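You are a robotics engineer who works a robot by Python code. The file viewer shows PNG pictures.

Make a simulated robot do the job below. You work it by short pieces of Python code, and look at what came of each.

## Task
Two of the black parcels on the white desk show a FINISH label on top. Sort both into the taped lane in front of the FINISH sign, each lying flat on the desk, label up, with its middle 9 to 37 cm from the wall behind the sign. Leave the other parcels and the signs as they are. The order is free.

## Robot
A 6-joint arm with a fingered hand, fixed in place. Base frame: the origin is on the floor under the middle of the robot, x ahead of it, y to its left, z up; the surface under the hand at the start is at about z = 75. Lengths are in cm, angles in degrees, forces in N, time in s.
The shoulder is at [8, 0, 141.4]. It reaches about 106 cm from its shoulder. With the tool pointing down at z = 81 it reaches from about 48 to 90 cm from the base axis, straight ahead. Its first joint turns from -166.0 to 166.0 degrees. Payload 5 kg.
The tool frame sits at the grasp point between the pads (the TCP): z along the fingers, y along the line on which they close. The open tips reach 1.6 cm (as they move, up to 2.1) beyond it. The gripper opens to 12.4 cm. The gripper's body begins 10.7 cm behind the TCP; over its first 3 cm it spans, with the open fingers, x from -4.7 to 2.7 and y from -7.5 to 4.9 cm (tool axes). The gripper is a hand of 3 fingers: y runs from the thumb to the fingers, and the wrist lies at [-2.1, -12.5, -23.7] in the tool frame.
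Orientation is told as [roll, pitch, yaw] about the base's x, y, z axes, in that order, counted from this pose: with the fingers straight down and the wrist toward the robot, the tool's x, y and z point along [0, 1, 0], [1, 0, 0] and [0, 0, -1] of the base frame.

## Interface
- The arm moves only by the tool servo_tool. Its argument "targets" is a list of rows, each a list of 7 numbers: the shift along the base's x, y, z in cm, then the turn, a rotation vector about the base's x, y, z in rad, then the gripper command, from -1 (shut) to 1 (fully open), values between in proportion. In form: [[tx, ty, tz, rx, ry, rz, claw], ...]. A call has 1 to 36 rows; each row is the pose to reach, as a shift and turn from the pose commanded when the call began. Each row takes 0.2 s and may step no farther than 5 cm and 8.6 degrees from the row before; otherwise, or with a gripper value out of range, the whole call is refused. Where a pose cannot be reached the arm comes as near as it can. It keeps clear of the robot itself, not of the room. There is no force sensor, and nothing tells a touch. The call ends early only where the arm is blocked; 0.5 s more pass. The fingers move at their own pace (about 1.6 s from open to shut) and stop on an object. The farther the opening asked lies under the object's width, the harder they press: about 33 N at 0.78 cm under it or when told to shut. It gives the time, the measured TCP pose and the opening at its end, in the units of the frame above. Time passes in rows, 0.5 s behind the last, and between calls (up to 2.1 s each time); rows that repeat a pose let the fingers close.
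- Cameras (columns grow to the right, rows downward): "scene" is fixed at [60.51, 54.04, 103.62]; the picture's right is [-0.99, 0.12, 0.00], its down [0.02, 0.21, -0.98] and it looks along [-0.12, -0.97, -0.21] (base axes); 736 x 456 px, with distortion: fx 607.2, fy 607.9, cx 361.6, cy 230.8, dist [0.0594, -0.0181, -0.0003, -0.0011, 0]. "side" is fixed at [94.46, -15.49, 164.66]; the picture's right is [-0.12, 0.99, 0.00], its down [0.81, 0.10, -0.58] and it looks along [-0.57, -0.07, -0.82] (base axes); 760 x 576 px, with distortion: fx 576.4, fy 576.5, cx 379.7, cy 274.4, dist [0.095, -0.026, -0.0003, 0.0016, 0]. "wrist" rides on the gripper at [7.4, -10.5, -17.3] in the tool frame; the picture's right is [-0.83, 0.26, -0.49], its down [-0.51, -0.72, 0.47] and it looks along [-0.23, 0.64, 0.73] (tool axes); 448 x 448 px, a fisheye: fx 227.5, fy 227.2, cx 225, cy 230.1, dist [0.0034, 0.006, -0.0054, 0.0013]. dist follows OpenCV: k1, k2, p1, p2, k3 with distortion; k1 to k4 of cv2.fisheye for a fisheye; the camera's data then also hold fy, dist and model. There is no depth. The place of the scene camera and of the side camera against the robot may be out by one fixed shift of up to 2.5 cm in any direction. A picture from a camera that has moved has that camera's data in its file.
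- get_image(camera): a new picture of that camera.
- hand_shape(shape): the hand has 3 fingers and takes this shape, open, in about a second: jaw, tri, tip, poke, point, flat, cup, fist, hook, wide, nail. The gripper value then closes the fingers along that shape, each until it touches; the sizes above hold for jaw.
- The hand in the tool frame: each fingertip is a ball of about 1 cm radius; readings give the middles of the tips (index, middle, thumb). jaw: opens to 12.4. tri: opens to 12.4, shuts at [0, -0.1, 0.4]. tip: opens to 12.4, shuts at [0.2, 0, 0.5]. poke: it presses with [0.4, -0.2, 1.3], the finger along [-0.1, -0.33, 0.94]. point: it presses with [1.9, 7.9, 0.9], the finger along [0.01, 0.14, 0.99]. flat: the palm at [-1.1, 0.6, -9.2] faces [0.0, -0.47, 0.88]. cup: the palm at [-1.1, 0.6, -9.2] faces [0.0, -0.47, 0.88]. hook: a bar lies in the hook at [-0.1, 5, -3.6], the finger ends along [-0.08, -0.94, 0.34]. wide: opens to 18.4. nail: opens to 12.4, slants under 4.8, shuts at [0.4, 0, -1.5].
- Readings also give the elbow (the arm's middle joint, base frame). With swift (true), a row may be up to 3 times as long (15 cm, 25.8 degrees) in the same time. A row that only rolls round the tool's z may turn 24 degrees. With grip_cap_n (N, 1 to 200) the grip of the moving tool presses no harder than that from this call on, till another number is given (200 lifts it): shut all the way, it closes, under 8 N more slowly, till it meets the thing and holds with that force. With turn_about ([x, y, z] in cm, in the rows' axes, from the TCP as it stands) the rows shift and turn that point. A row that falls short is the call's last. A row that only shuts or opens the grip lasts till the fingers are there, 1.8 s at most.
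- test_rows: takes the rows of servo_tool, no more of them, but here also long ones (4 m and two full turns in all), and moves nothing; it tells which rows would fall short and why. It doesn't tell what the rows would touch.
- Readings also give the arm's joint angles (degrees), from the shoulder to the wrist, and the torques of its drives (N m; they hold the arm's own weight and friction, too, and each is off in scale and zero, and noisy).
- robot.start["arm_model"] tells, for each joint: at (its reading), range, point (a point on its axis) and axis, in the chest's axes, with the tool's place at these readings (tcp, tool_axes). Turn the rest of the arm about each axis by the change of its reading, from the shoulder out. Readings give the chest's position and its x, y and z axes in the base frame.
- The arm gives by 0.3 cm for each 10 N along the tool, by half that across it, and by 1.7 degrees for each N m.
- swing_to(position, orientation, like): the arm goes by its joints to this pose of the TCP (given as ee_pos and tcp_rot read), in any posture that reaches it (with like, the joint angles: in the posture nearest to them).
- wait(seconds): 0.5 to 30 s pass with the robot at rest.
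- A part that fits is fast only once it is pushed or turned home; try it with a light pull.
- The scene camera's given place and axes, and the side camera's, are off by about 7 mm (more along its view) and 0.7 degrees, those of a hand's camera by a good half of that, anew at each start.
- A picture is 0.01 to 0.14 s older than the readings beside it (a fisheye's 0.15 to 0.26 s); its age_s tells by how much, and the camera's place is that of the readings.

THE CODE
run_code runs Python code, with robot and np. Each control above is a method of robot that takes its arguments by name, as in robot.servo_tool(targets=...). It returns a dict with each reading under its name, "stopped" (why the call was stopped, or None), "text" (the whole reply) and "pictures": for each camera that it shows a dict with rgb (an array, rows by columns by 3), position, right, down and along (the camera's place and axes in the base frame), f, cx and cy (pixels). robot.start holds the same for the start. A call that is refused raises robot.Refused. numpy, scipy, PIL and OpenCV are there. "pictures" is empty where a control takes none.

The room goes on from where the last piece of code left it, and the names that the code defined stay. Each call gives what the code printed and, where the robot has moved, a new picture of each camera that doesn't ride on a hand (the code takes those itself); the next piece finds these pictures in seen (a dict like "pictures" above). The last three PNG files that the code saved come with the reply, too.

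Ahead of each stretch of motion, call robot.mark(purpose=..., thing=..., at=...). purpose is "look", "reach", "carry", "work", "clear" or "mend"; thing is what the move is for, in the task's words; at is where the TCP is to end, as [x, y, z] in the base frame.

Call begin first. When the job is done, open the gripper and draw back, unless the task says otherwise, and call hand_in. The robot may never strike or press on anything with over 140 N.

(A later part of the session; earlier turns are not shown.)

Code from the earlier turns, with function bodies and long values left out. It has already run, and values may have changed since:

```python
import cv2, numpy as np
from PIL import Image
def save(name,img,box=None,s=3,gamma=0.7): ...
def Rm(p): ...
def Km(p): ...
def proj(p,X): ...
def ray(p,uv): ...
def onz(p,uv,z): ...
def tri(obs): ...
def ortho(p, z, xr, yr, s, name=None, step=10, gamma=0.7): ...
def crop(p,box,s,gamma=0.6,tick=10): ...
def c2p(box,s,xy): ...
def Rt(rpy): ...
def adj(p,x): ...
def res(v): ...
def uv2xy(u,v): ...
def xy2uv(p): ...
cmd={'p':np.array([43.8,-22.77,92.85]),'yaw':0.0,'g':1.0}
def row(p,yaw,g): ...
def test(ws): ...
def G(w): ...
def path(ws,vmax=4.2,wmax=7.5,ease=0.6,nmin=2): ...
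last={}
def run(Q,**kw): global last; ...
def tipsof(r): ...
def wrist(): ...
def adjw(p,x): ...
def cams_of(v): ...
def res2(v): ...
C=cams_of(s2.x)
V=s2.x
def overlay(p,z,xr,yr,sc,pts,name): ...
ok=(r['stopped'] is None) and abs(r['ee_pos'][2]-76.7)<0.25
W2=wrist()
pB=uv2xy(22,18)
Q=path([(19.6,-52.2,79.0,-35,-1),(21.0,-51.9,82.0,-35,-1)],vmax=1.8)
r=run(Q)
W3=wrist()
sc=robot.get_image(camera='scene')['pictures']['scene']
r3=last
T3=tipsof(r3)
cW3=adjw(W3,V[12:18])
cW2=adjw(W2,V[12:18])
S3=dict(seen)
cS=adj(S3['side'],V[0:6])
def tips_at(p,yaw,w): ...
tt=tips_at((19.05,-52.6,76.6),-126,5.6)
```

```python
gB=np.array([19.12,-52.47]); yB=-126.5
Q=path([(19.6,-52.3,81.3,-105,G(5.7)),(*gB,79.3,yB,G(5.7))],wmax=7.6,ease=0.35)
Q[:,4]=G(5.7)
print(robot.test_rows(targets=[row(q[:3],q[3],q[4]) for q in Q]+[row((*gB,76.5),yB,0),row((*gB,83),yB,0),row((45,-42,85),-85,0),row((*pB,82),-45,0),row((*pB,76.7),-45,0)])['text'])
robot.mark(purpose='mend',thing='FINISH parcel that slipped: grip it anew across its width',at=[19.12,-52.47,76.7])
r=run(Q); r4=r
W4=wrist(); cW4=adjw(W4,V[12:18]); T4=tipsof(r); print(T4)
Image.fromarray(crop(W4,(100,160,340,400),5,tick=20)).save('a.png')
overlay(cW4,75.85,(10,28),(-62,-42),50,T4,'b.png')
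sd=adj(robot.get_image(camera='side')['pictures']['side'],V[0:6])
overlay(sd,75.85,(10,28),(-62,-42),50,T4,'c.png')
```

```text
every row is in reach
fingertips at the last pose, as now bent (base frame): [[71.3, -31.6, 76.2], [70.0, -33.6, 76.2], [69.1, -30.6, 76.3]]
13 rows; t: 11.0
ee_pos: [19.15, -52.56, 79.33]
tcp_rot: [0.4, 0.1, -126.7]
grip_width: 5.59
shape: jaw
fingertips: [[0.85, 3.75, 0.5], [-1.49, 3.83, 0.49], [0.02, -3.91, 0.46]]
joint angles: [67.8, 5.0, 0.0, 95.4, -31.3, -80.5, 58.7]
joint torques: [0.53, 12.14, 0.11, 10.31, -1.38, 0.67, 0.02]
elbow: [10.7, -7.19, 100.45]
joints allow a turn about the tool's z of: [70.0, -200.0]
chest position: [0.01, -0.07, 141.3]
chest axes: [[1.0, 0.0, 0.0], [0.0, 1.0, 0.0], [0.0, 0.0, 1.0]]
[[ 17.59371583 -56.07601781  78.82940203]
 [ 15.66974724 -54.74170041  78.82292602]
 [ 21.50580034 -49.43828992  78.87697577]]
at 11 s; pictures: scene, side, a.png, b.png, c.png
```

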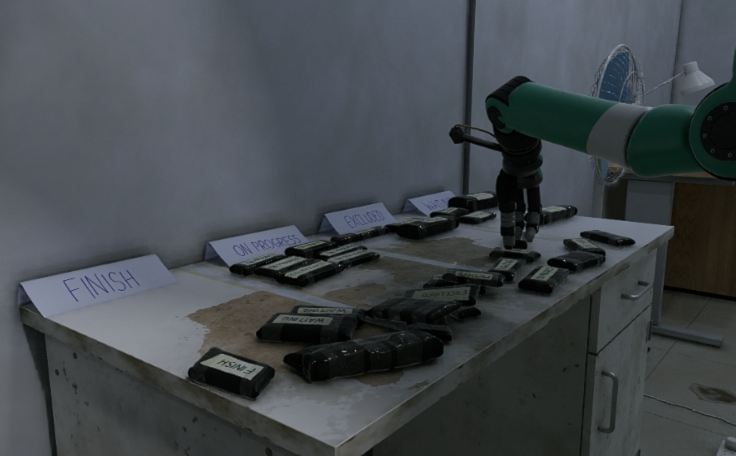

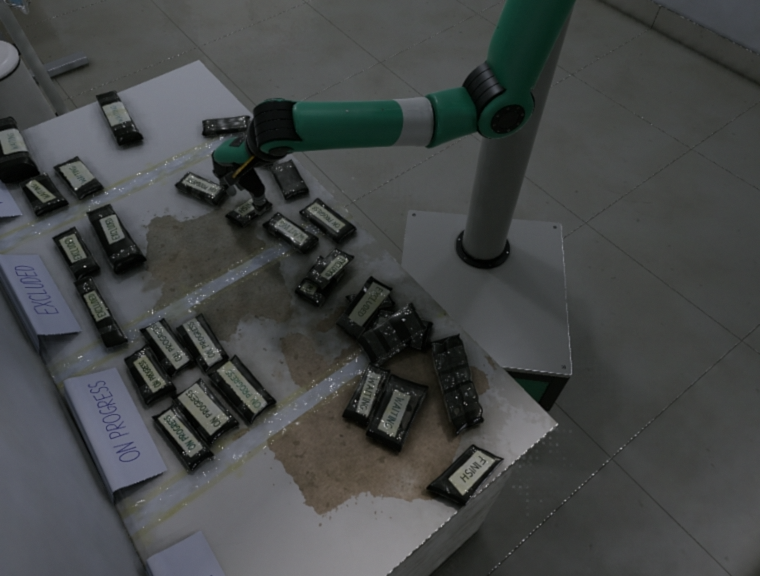

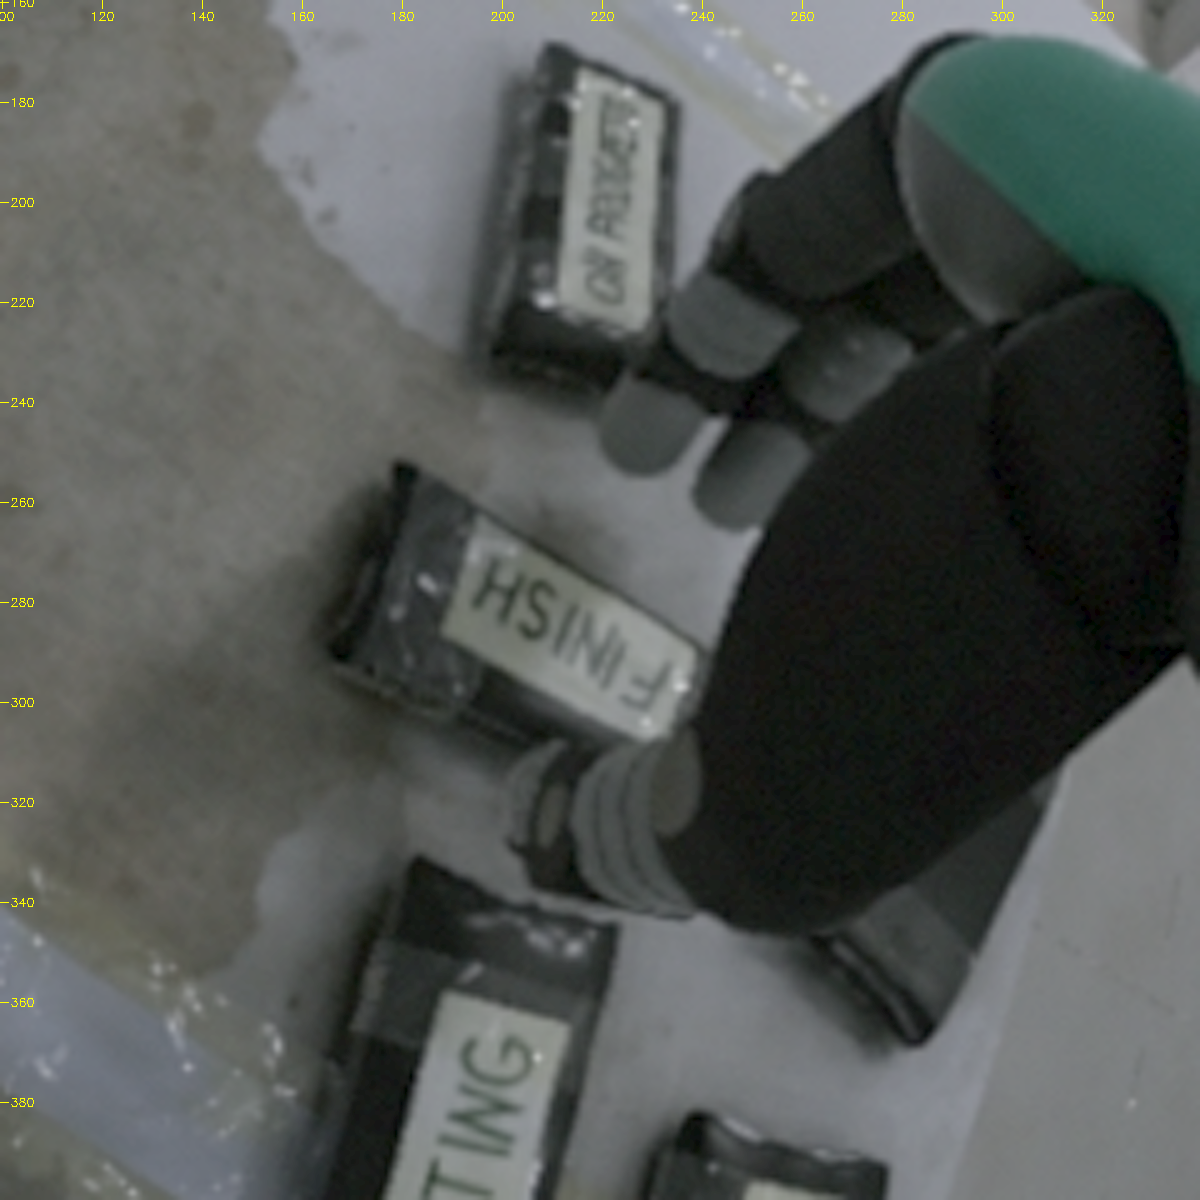

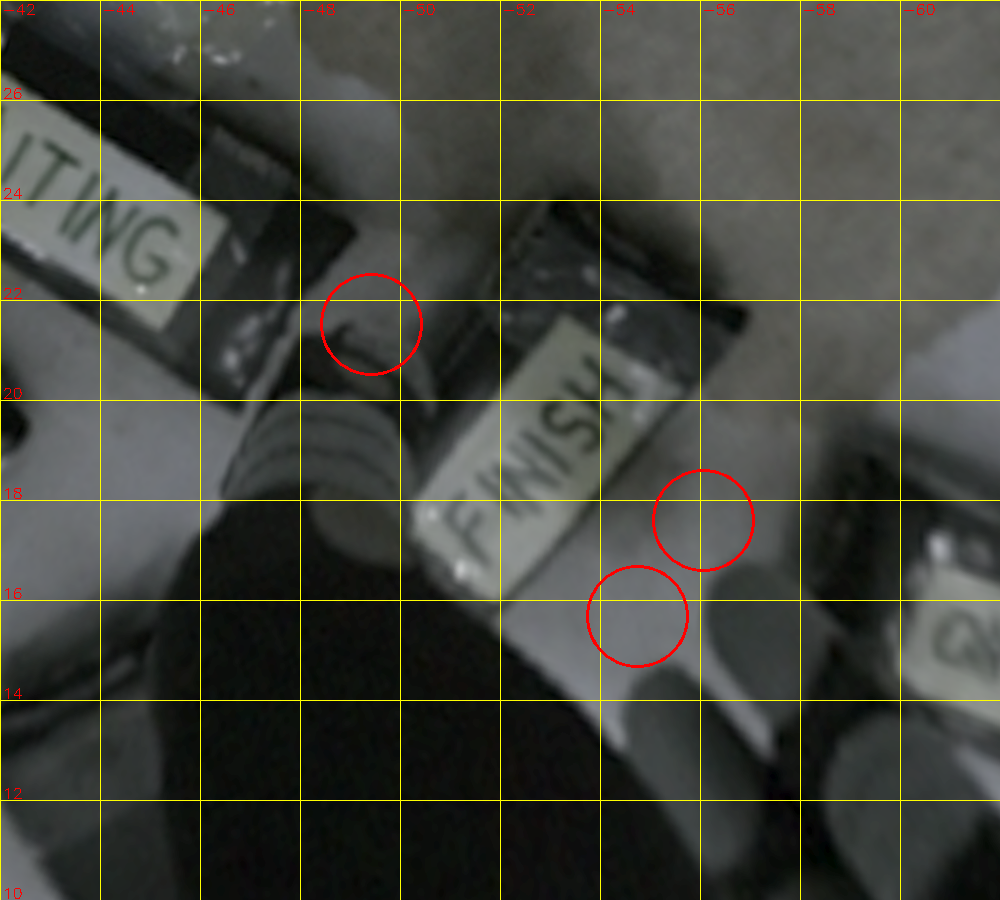

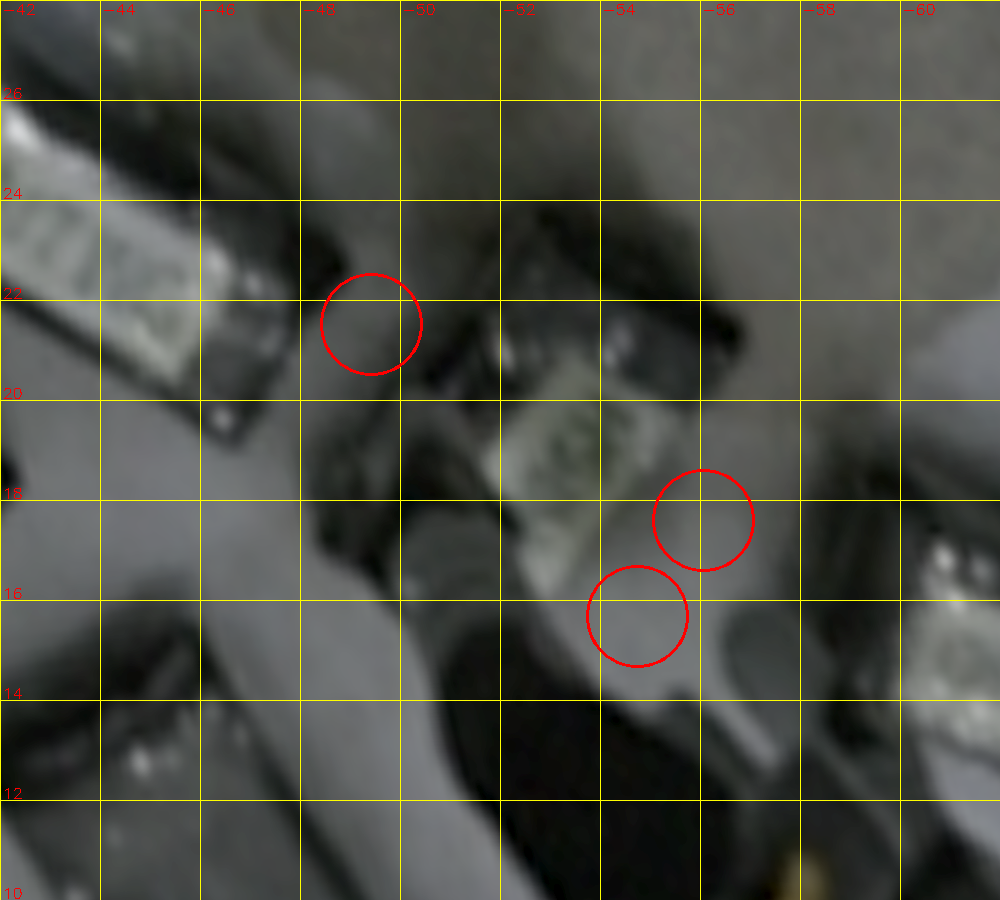

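```python
Q=path([(*gB,76.58,yB,G(5.7))],vmax=1.1)
r=run(Q)
ok=(r['stopped'] is None) and r['ee_pos'][2]<76.9
if ok:
    r=run([[*gB,76.58,yB,-1]]*2,grip_cap_n=15)
r5=r
W5=wrist(); print(tipsof(r))
Image.fromarray(crop(W5,(100,160,340,400),5,tick=20)).save('a.png')
sc=robot.get_image(camera='scene')['pictures']['scene']
Image.fromarray(crop(sc,(460,200,600,290),9)).save('b.png')
```

```text
3 rows; t: 11.9
ee_pos: [19.15, -52.52, 76.64]
tcp_rot: [0.2, 0.1, -126.5]
grip_width: 5.59
shape: jaw
fingertips: [[0.85, 3.75, 0.5], [-1.49, 3.83, 0.49], [0.02, -3.91, 0.46]]
joint angles: [67.9, 4.9, 0.0, 91.3, -31.6, -76.9, 60.7]
joint torques: [0.64, 11.42, 0.34, 8.99, -0.98, 0.7, 0.04]
elbow: [11.11, -6.95, 100.3]
joints allow a turn about the tool's z of: [120.0, -220.0]
chest position: [0.01, -0.07, 141.3]
chest axes: [[1.0, 0.0, 0.0], [0.0, 1.0, 0.0], [0.0, 0.0, 1.0]]
2 rows; t: 12.8
ee_pos: [19.2, -52.49, 76.68]
tcp_rot: [0.3, 0.3, -126.5]
grip_width: 3.95
shape: jaw
fingertips: [[0.88, 2.86, 0.47], [-1.48, 2.69, 0.5], [-0.01, -3.2, 0.43]]
joint angles: [68.0, 4.9, 0.0, 91.4, -31.4, -77.0, 60.5]
joint torques: [1.68, 11.23, 0.24, 9.02, -1.27, 0.63, -0.02]
elbow: [11.11, -6.95, 100.3]
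joints allow a turn about the tool's z of: [120.0, -220.0]
chest position: [0.01, -0.06, 141.3]
chest axes: [[1.0, 0.0, 0.0], [0.0, 1.0, -0.0001], [0.0, 0.0001, 1.0]]
[[ 18.20964213 -55.31194099  76.19964561]
 [ 16.41394262 -53.77143982  76.15817984]
 [ 21.09851759 -49.91127433  76.26671451]]
at 13 s; pictures: scene, side, a.png, b.png
```

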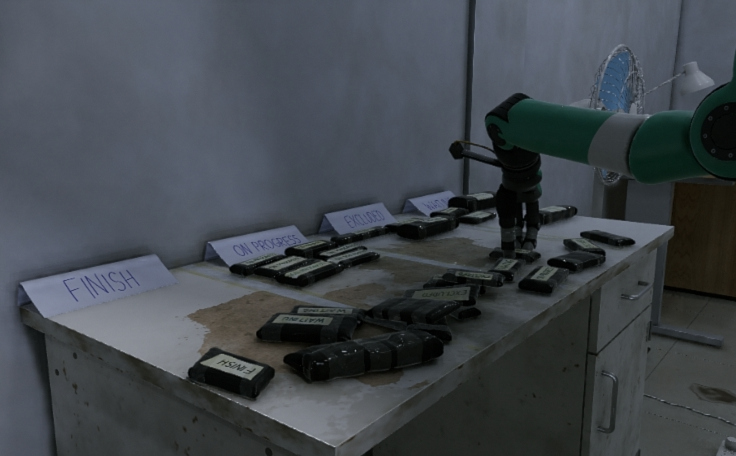

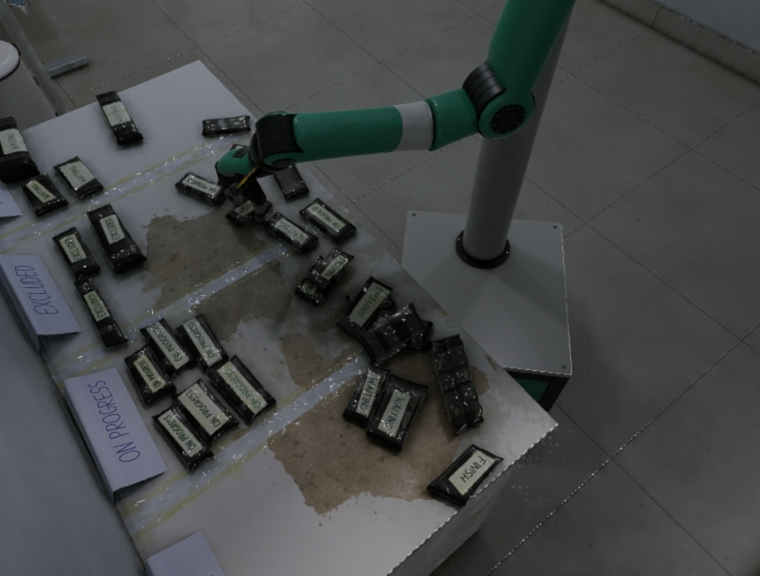

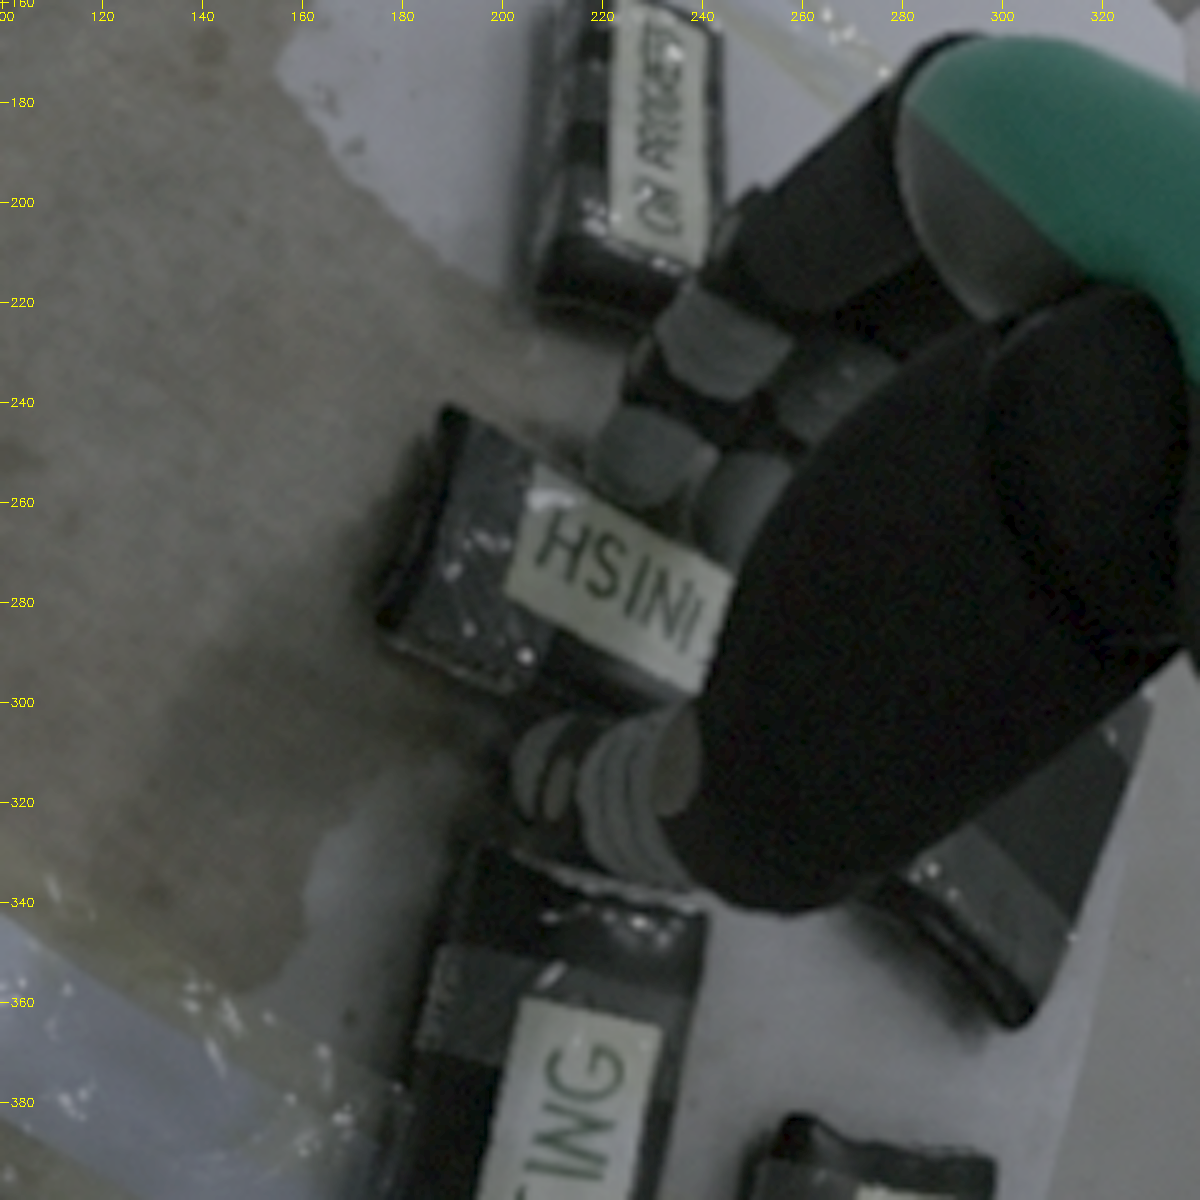

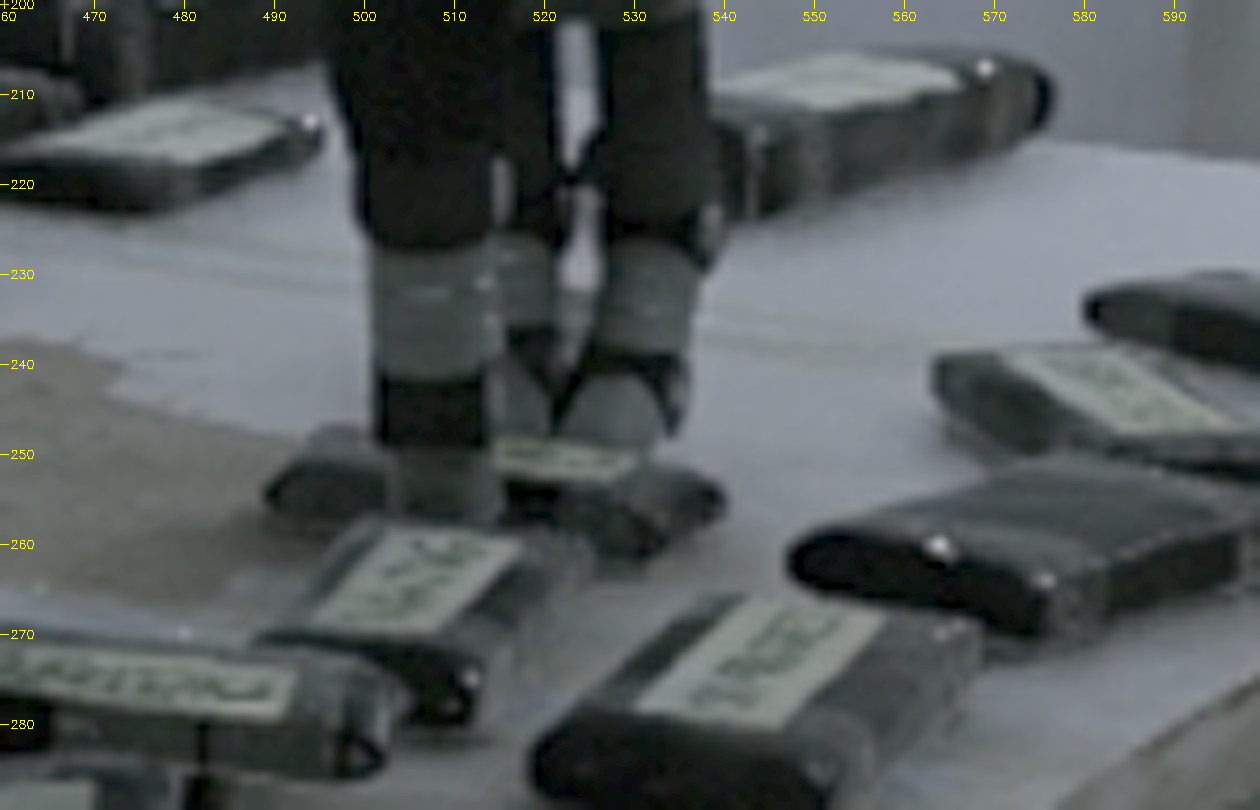

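```python
robot.mark(purpose='carry',thing='FINISH parcel, into the lane in front of the FINISH sign',at=[float(pB[0]),float(pB[1]),76.7])
Q=path([(19.15,-52.47,79.0,yB,-1),(20.8,-52.0,82.0,yB+3,-1)],vmax=1.6)
r=run(Q); r6=r
W6=wrist()
Image.fromarray(crop(W6,(100,160,340,400),5,tick=20)).save('a.png')
sc=robot.get_image(camera='scene')['pictures']['scene']
Image.fromarray(crop(sc,(450,190,590,280),9)).save('b.png')
```

```text
5 rows; t: 14.3
ee_pos: [20.72, -52.06, 82.05]
tcp_rot: [-0.2, 0.0, -123.8]
grip_width: 0.62
shape: jaw
fingertips: [[0.98, 1.41, 0.45], [-1.62, 1.21, 0.54], [0.03, -1.38, 0.37]]
joint angles: [66.1, 5.2, 0.0, 99.3, -30.7, -83.7, 55.3]
joint torques: [1.05, 12.24, 0.29, 9.92, -1.16, 0.79, 0.03]
elbow: [11.25, -7.03, 100.51]
joints allow a turn about the tool's z of: [60.0, -170.0]
chest position: [0.01, -0.08, 141.3]
chest axes: [[1.0, 0.0, 0.0], [0.0, 1.0, 0.0001], [0.0, -0.0001, 1.0]]
at 14 s; pictures: scene, side, a.png, b.png
```

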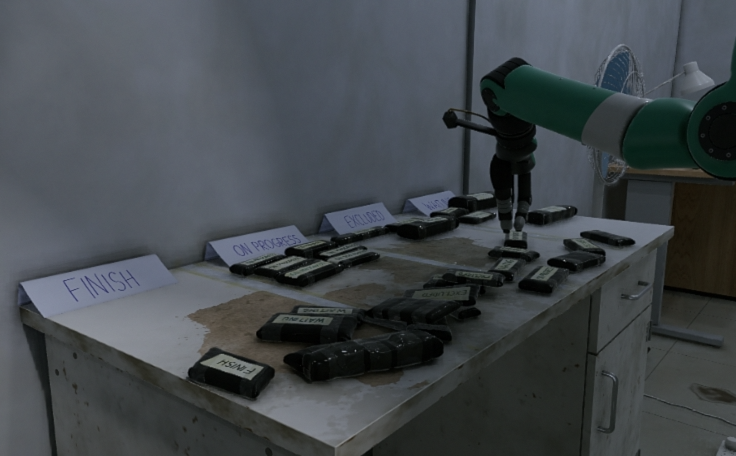

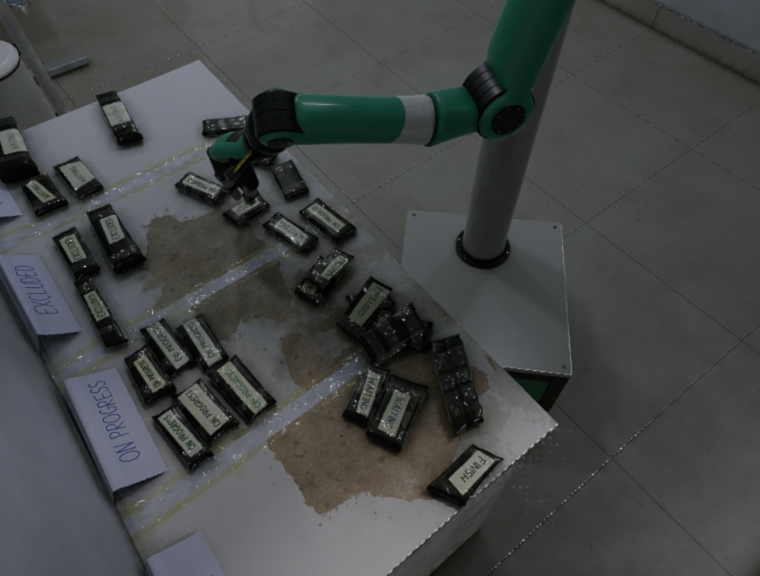

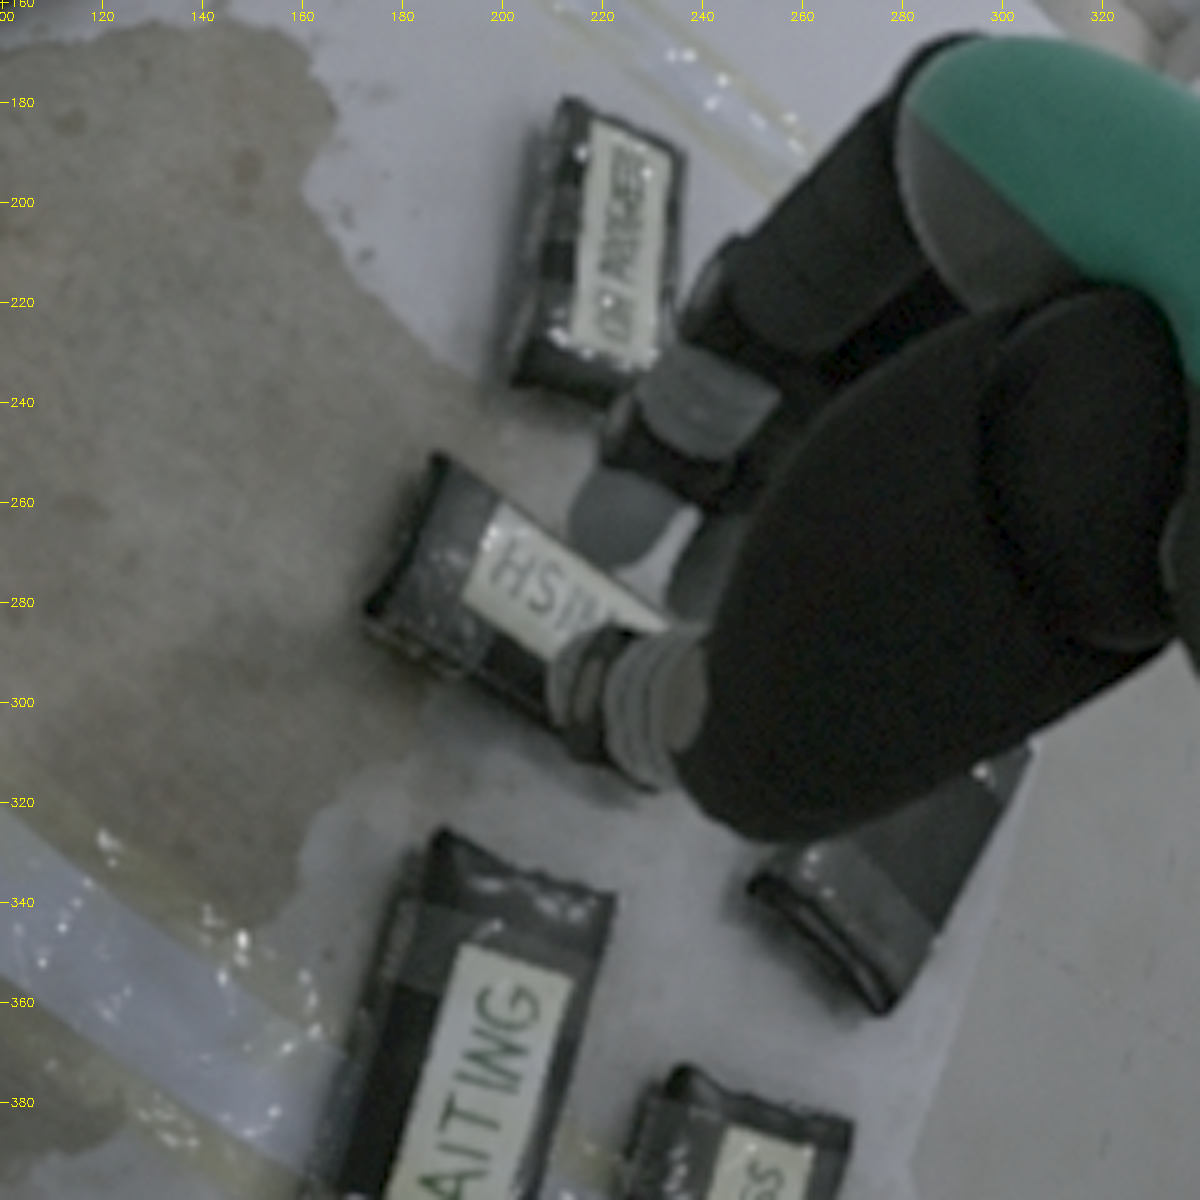

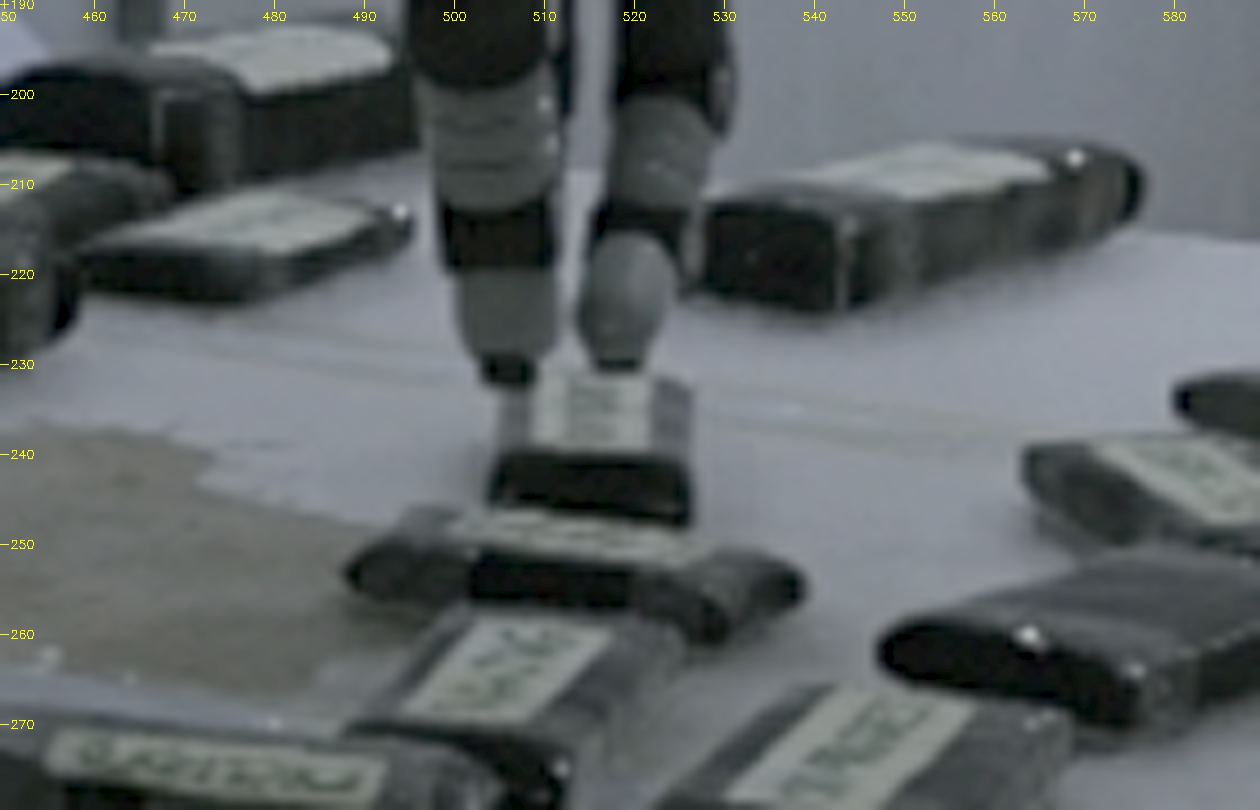

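```python
S6=dict(seen)
cW5=adjw(W5,V[12:18]); cW6=adjw(W6,V[12:18])
views={'w1':C['w1'],'w2':cW2,'w3':cW3,'w4':cW4,'w5':cW5,'w6':cW6}
ims=[ortho(views[k],75.0,(10,38),(-66,-36),16,step=4) for k in views]
Image.fromarray(np.vstack([np.hstack(ims[:3]),np.hstack(ims[3:])])).save('a.png')
ims=[ortho(views[k],76.6,(12,28),(-60,-42),27,step=2) for k in views]
Image.fromarray(np.vstack([np.hstack(ims[:3]),np.hstack(ims[3:])])).save('b.png')
# averaged scene picture for less grain
acc=np.mean([robot.get_image(camera='scene')['pictures']['scene']['rgb'].astype(float) for _ in range(12)],0)
SA=dict(S6['scene']); SA['rgb']=acc.astype(np.float32)
def cropf(p,box,s,gamma=0.5,gain=1.0):
    img=np.asarray(p['rgb'],np.float32)[box[1]:box[3],box[0]:box[2]]
    im=cv2.resize(img,None,fx=s,fy=s,interpolation=cv2.INTER_LANCZOS4)
    return (255*np.clip(gain*np.clip(im,0,255)/255.,0,1)**gamma).astype(np.uint8)
Image.fromarray(cropf(SA,(478,212,558,282),16,0.6,2.0)).save('c.png')
print(robot.get_image(camera='side')['text'])
```

```text
taken
at 14 s; pictures: a.png, b.png, c.png
```

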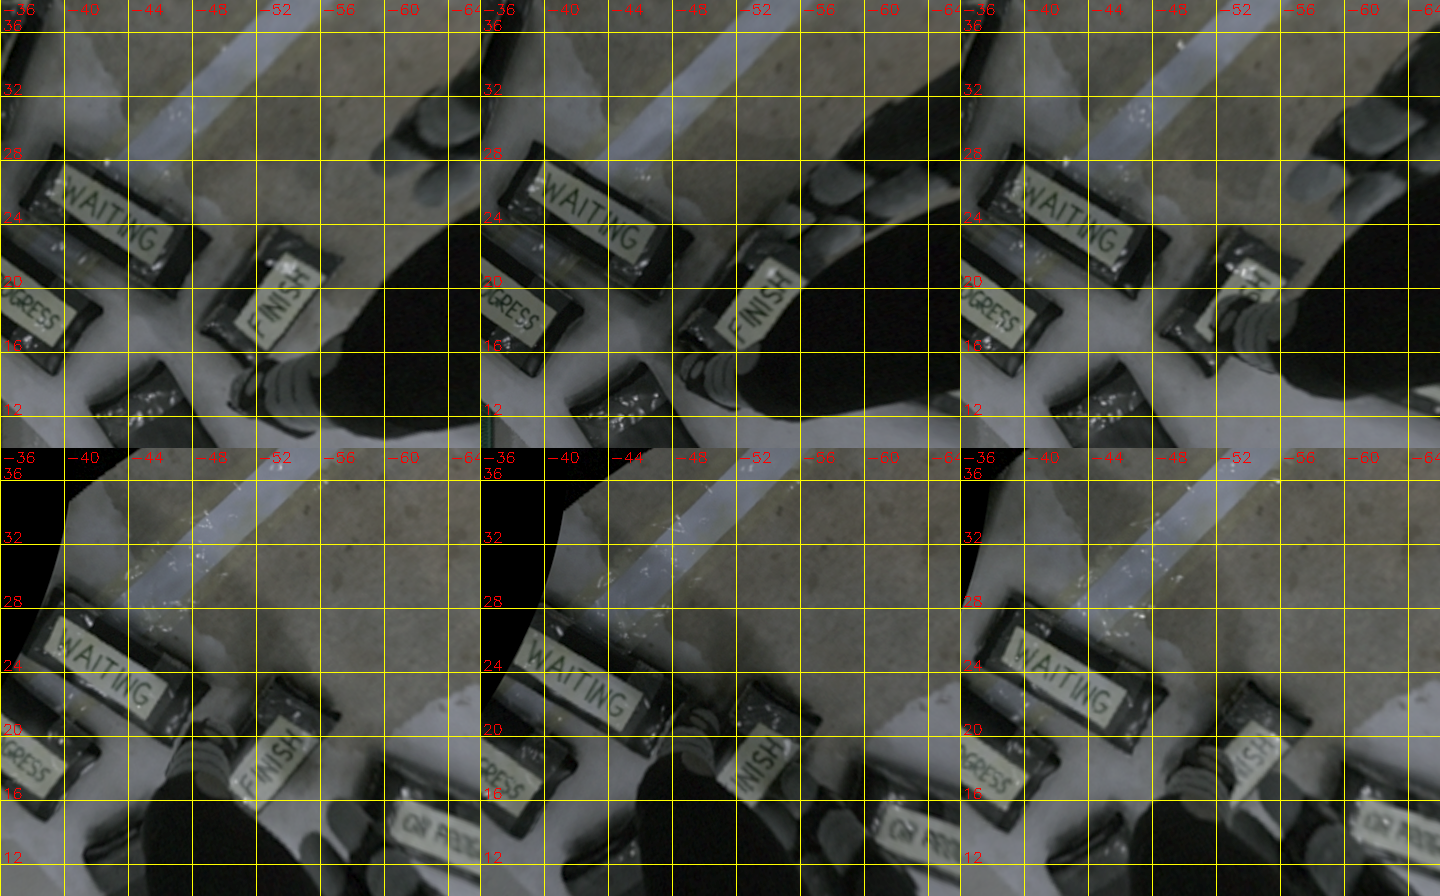

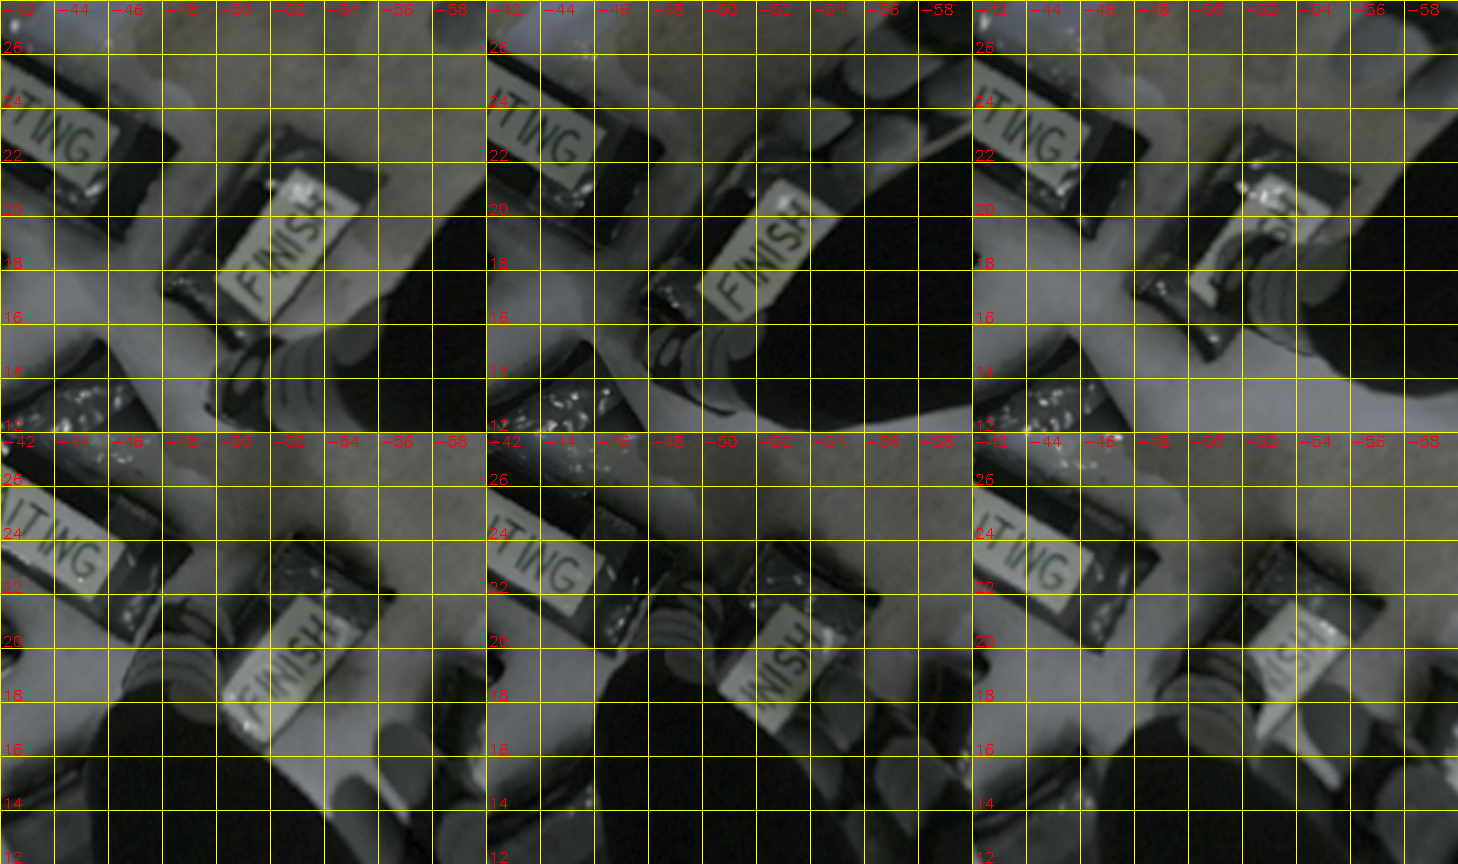

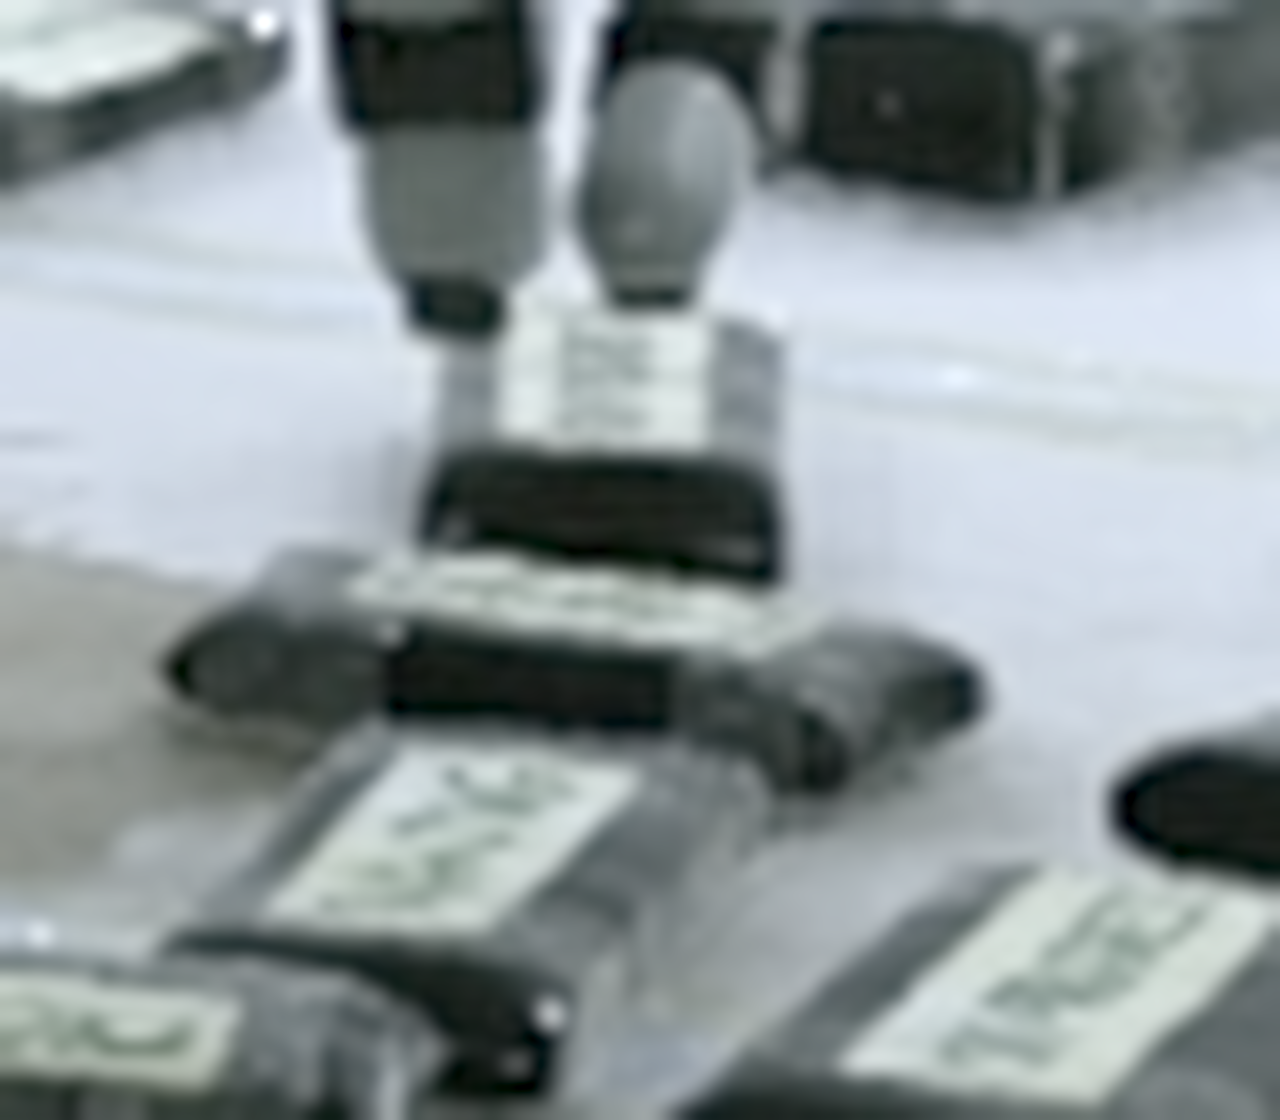

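```python
robot.mark(purpose='mend',thing='FINISH parcel that slipped: grip it anew with the nails',at=[19.4,-52.8,75.3])
r=robot.hand_shape(shape='nail'); print(r['text']); last=r; cmd['g']=1.0
W7=wrist(); cW7=adjw(W7,V[12:18])
Image.fromarray(crop(W7,(100,160,340,400),5,tick=20)).save('a.png')
overlay(cW7,75.8,(10,28),(-62,-42),50,[],'b.png')
acc=np.mean([robot.get_image(camera='side')['pictures']['side']['rgb'].astype(float) for _ in range(6)],0)
sd=dict(C['side']); sd['rgb']=acc.astype(np.uint8)
overlay(sd,75.8,(10,28),(-62,-42),50,[],'c.png')
```

```text
t: 15.2
ee_pos: [20.7, -52.07, 82.05]
tcp_rot: [-0.2, 0.1, -123.8]
grip_width: 11.35
shape: nail
fingertips: [[0.0, 6.81, 0.41], [-1.32, -0.54, -5.44], [0.0, -7.11, 0.32]]
joint angles: [66.1, 5.2, 0.0, 99.3, -30.7, -83.7, 55.3]
joint torques: [0.79, 11.9, 0.12, 10.11, -1.18, 0.84, 0.07]
elbow: [11.25, -7.03, 100.51]
chest position: [0.01, -0.08, 141.3]
chest axes: [[1.0, 0.0, 0.0], [0.0, 1.0, 0.0], [0.0, 0.0, 1.0]]
at 17 s; pictures: scene, side, a.png, b.png, c.png
```

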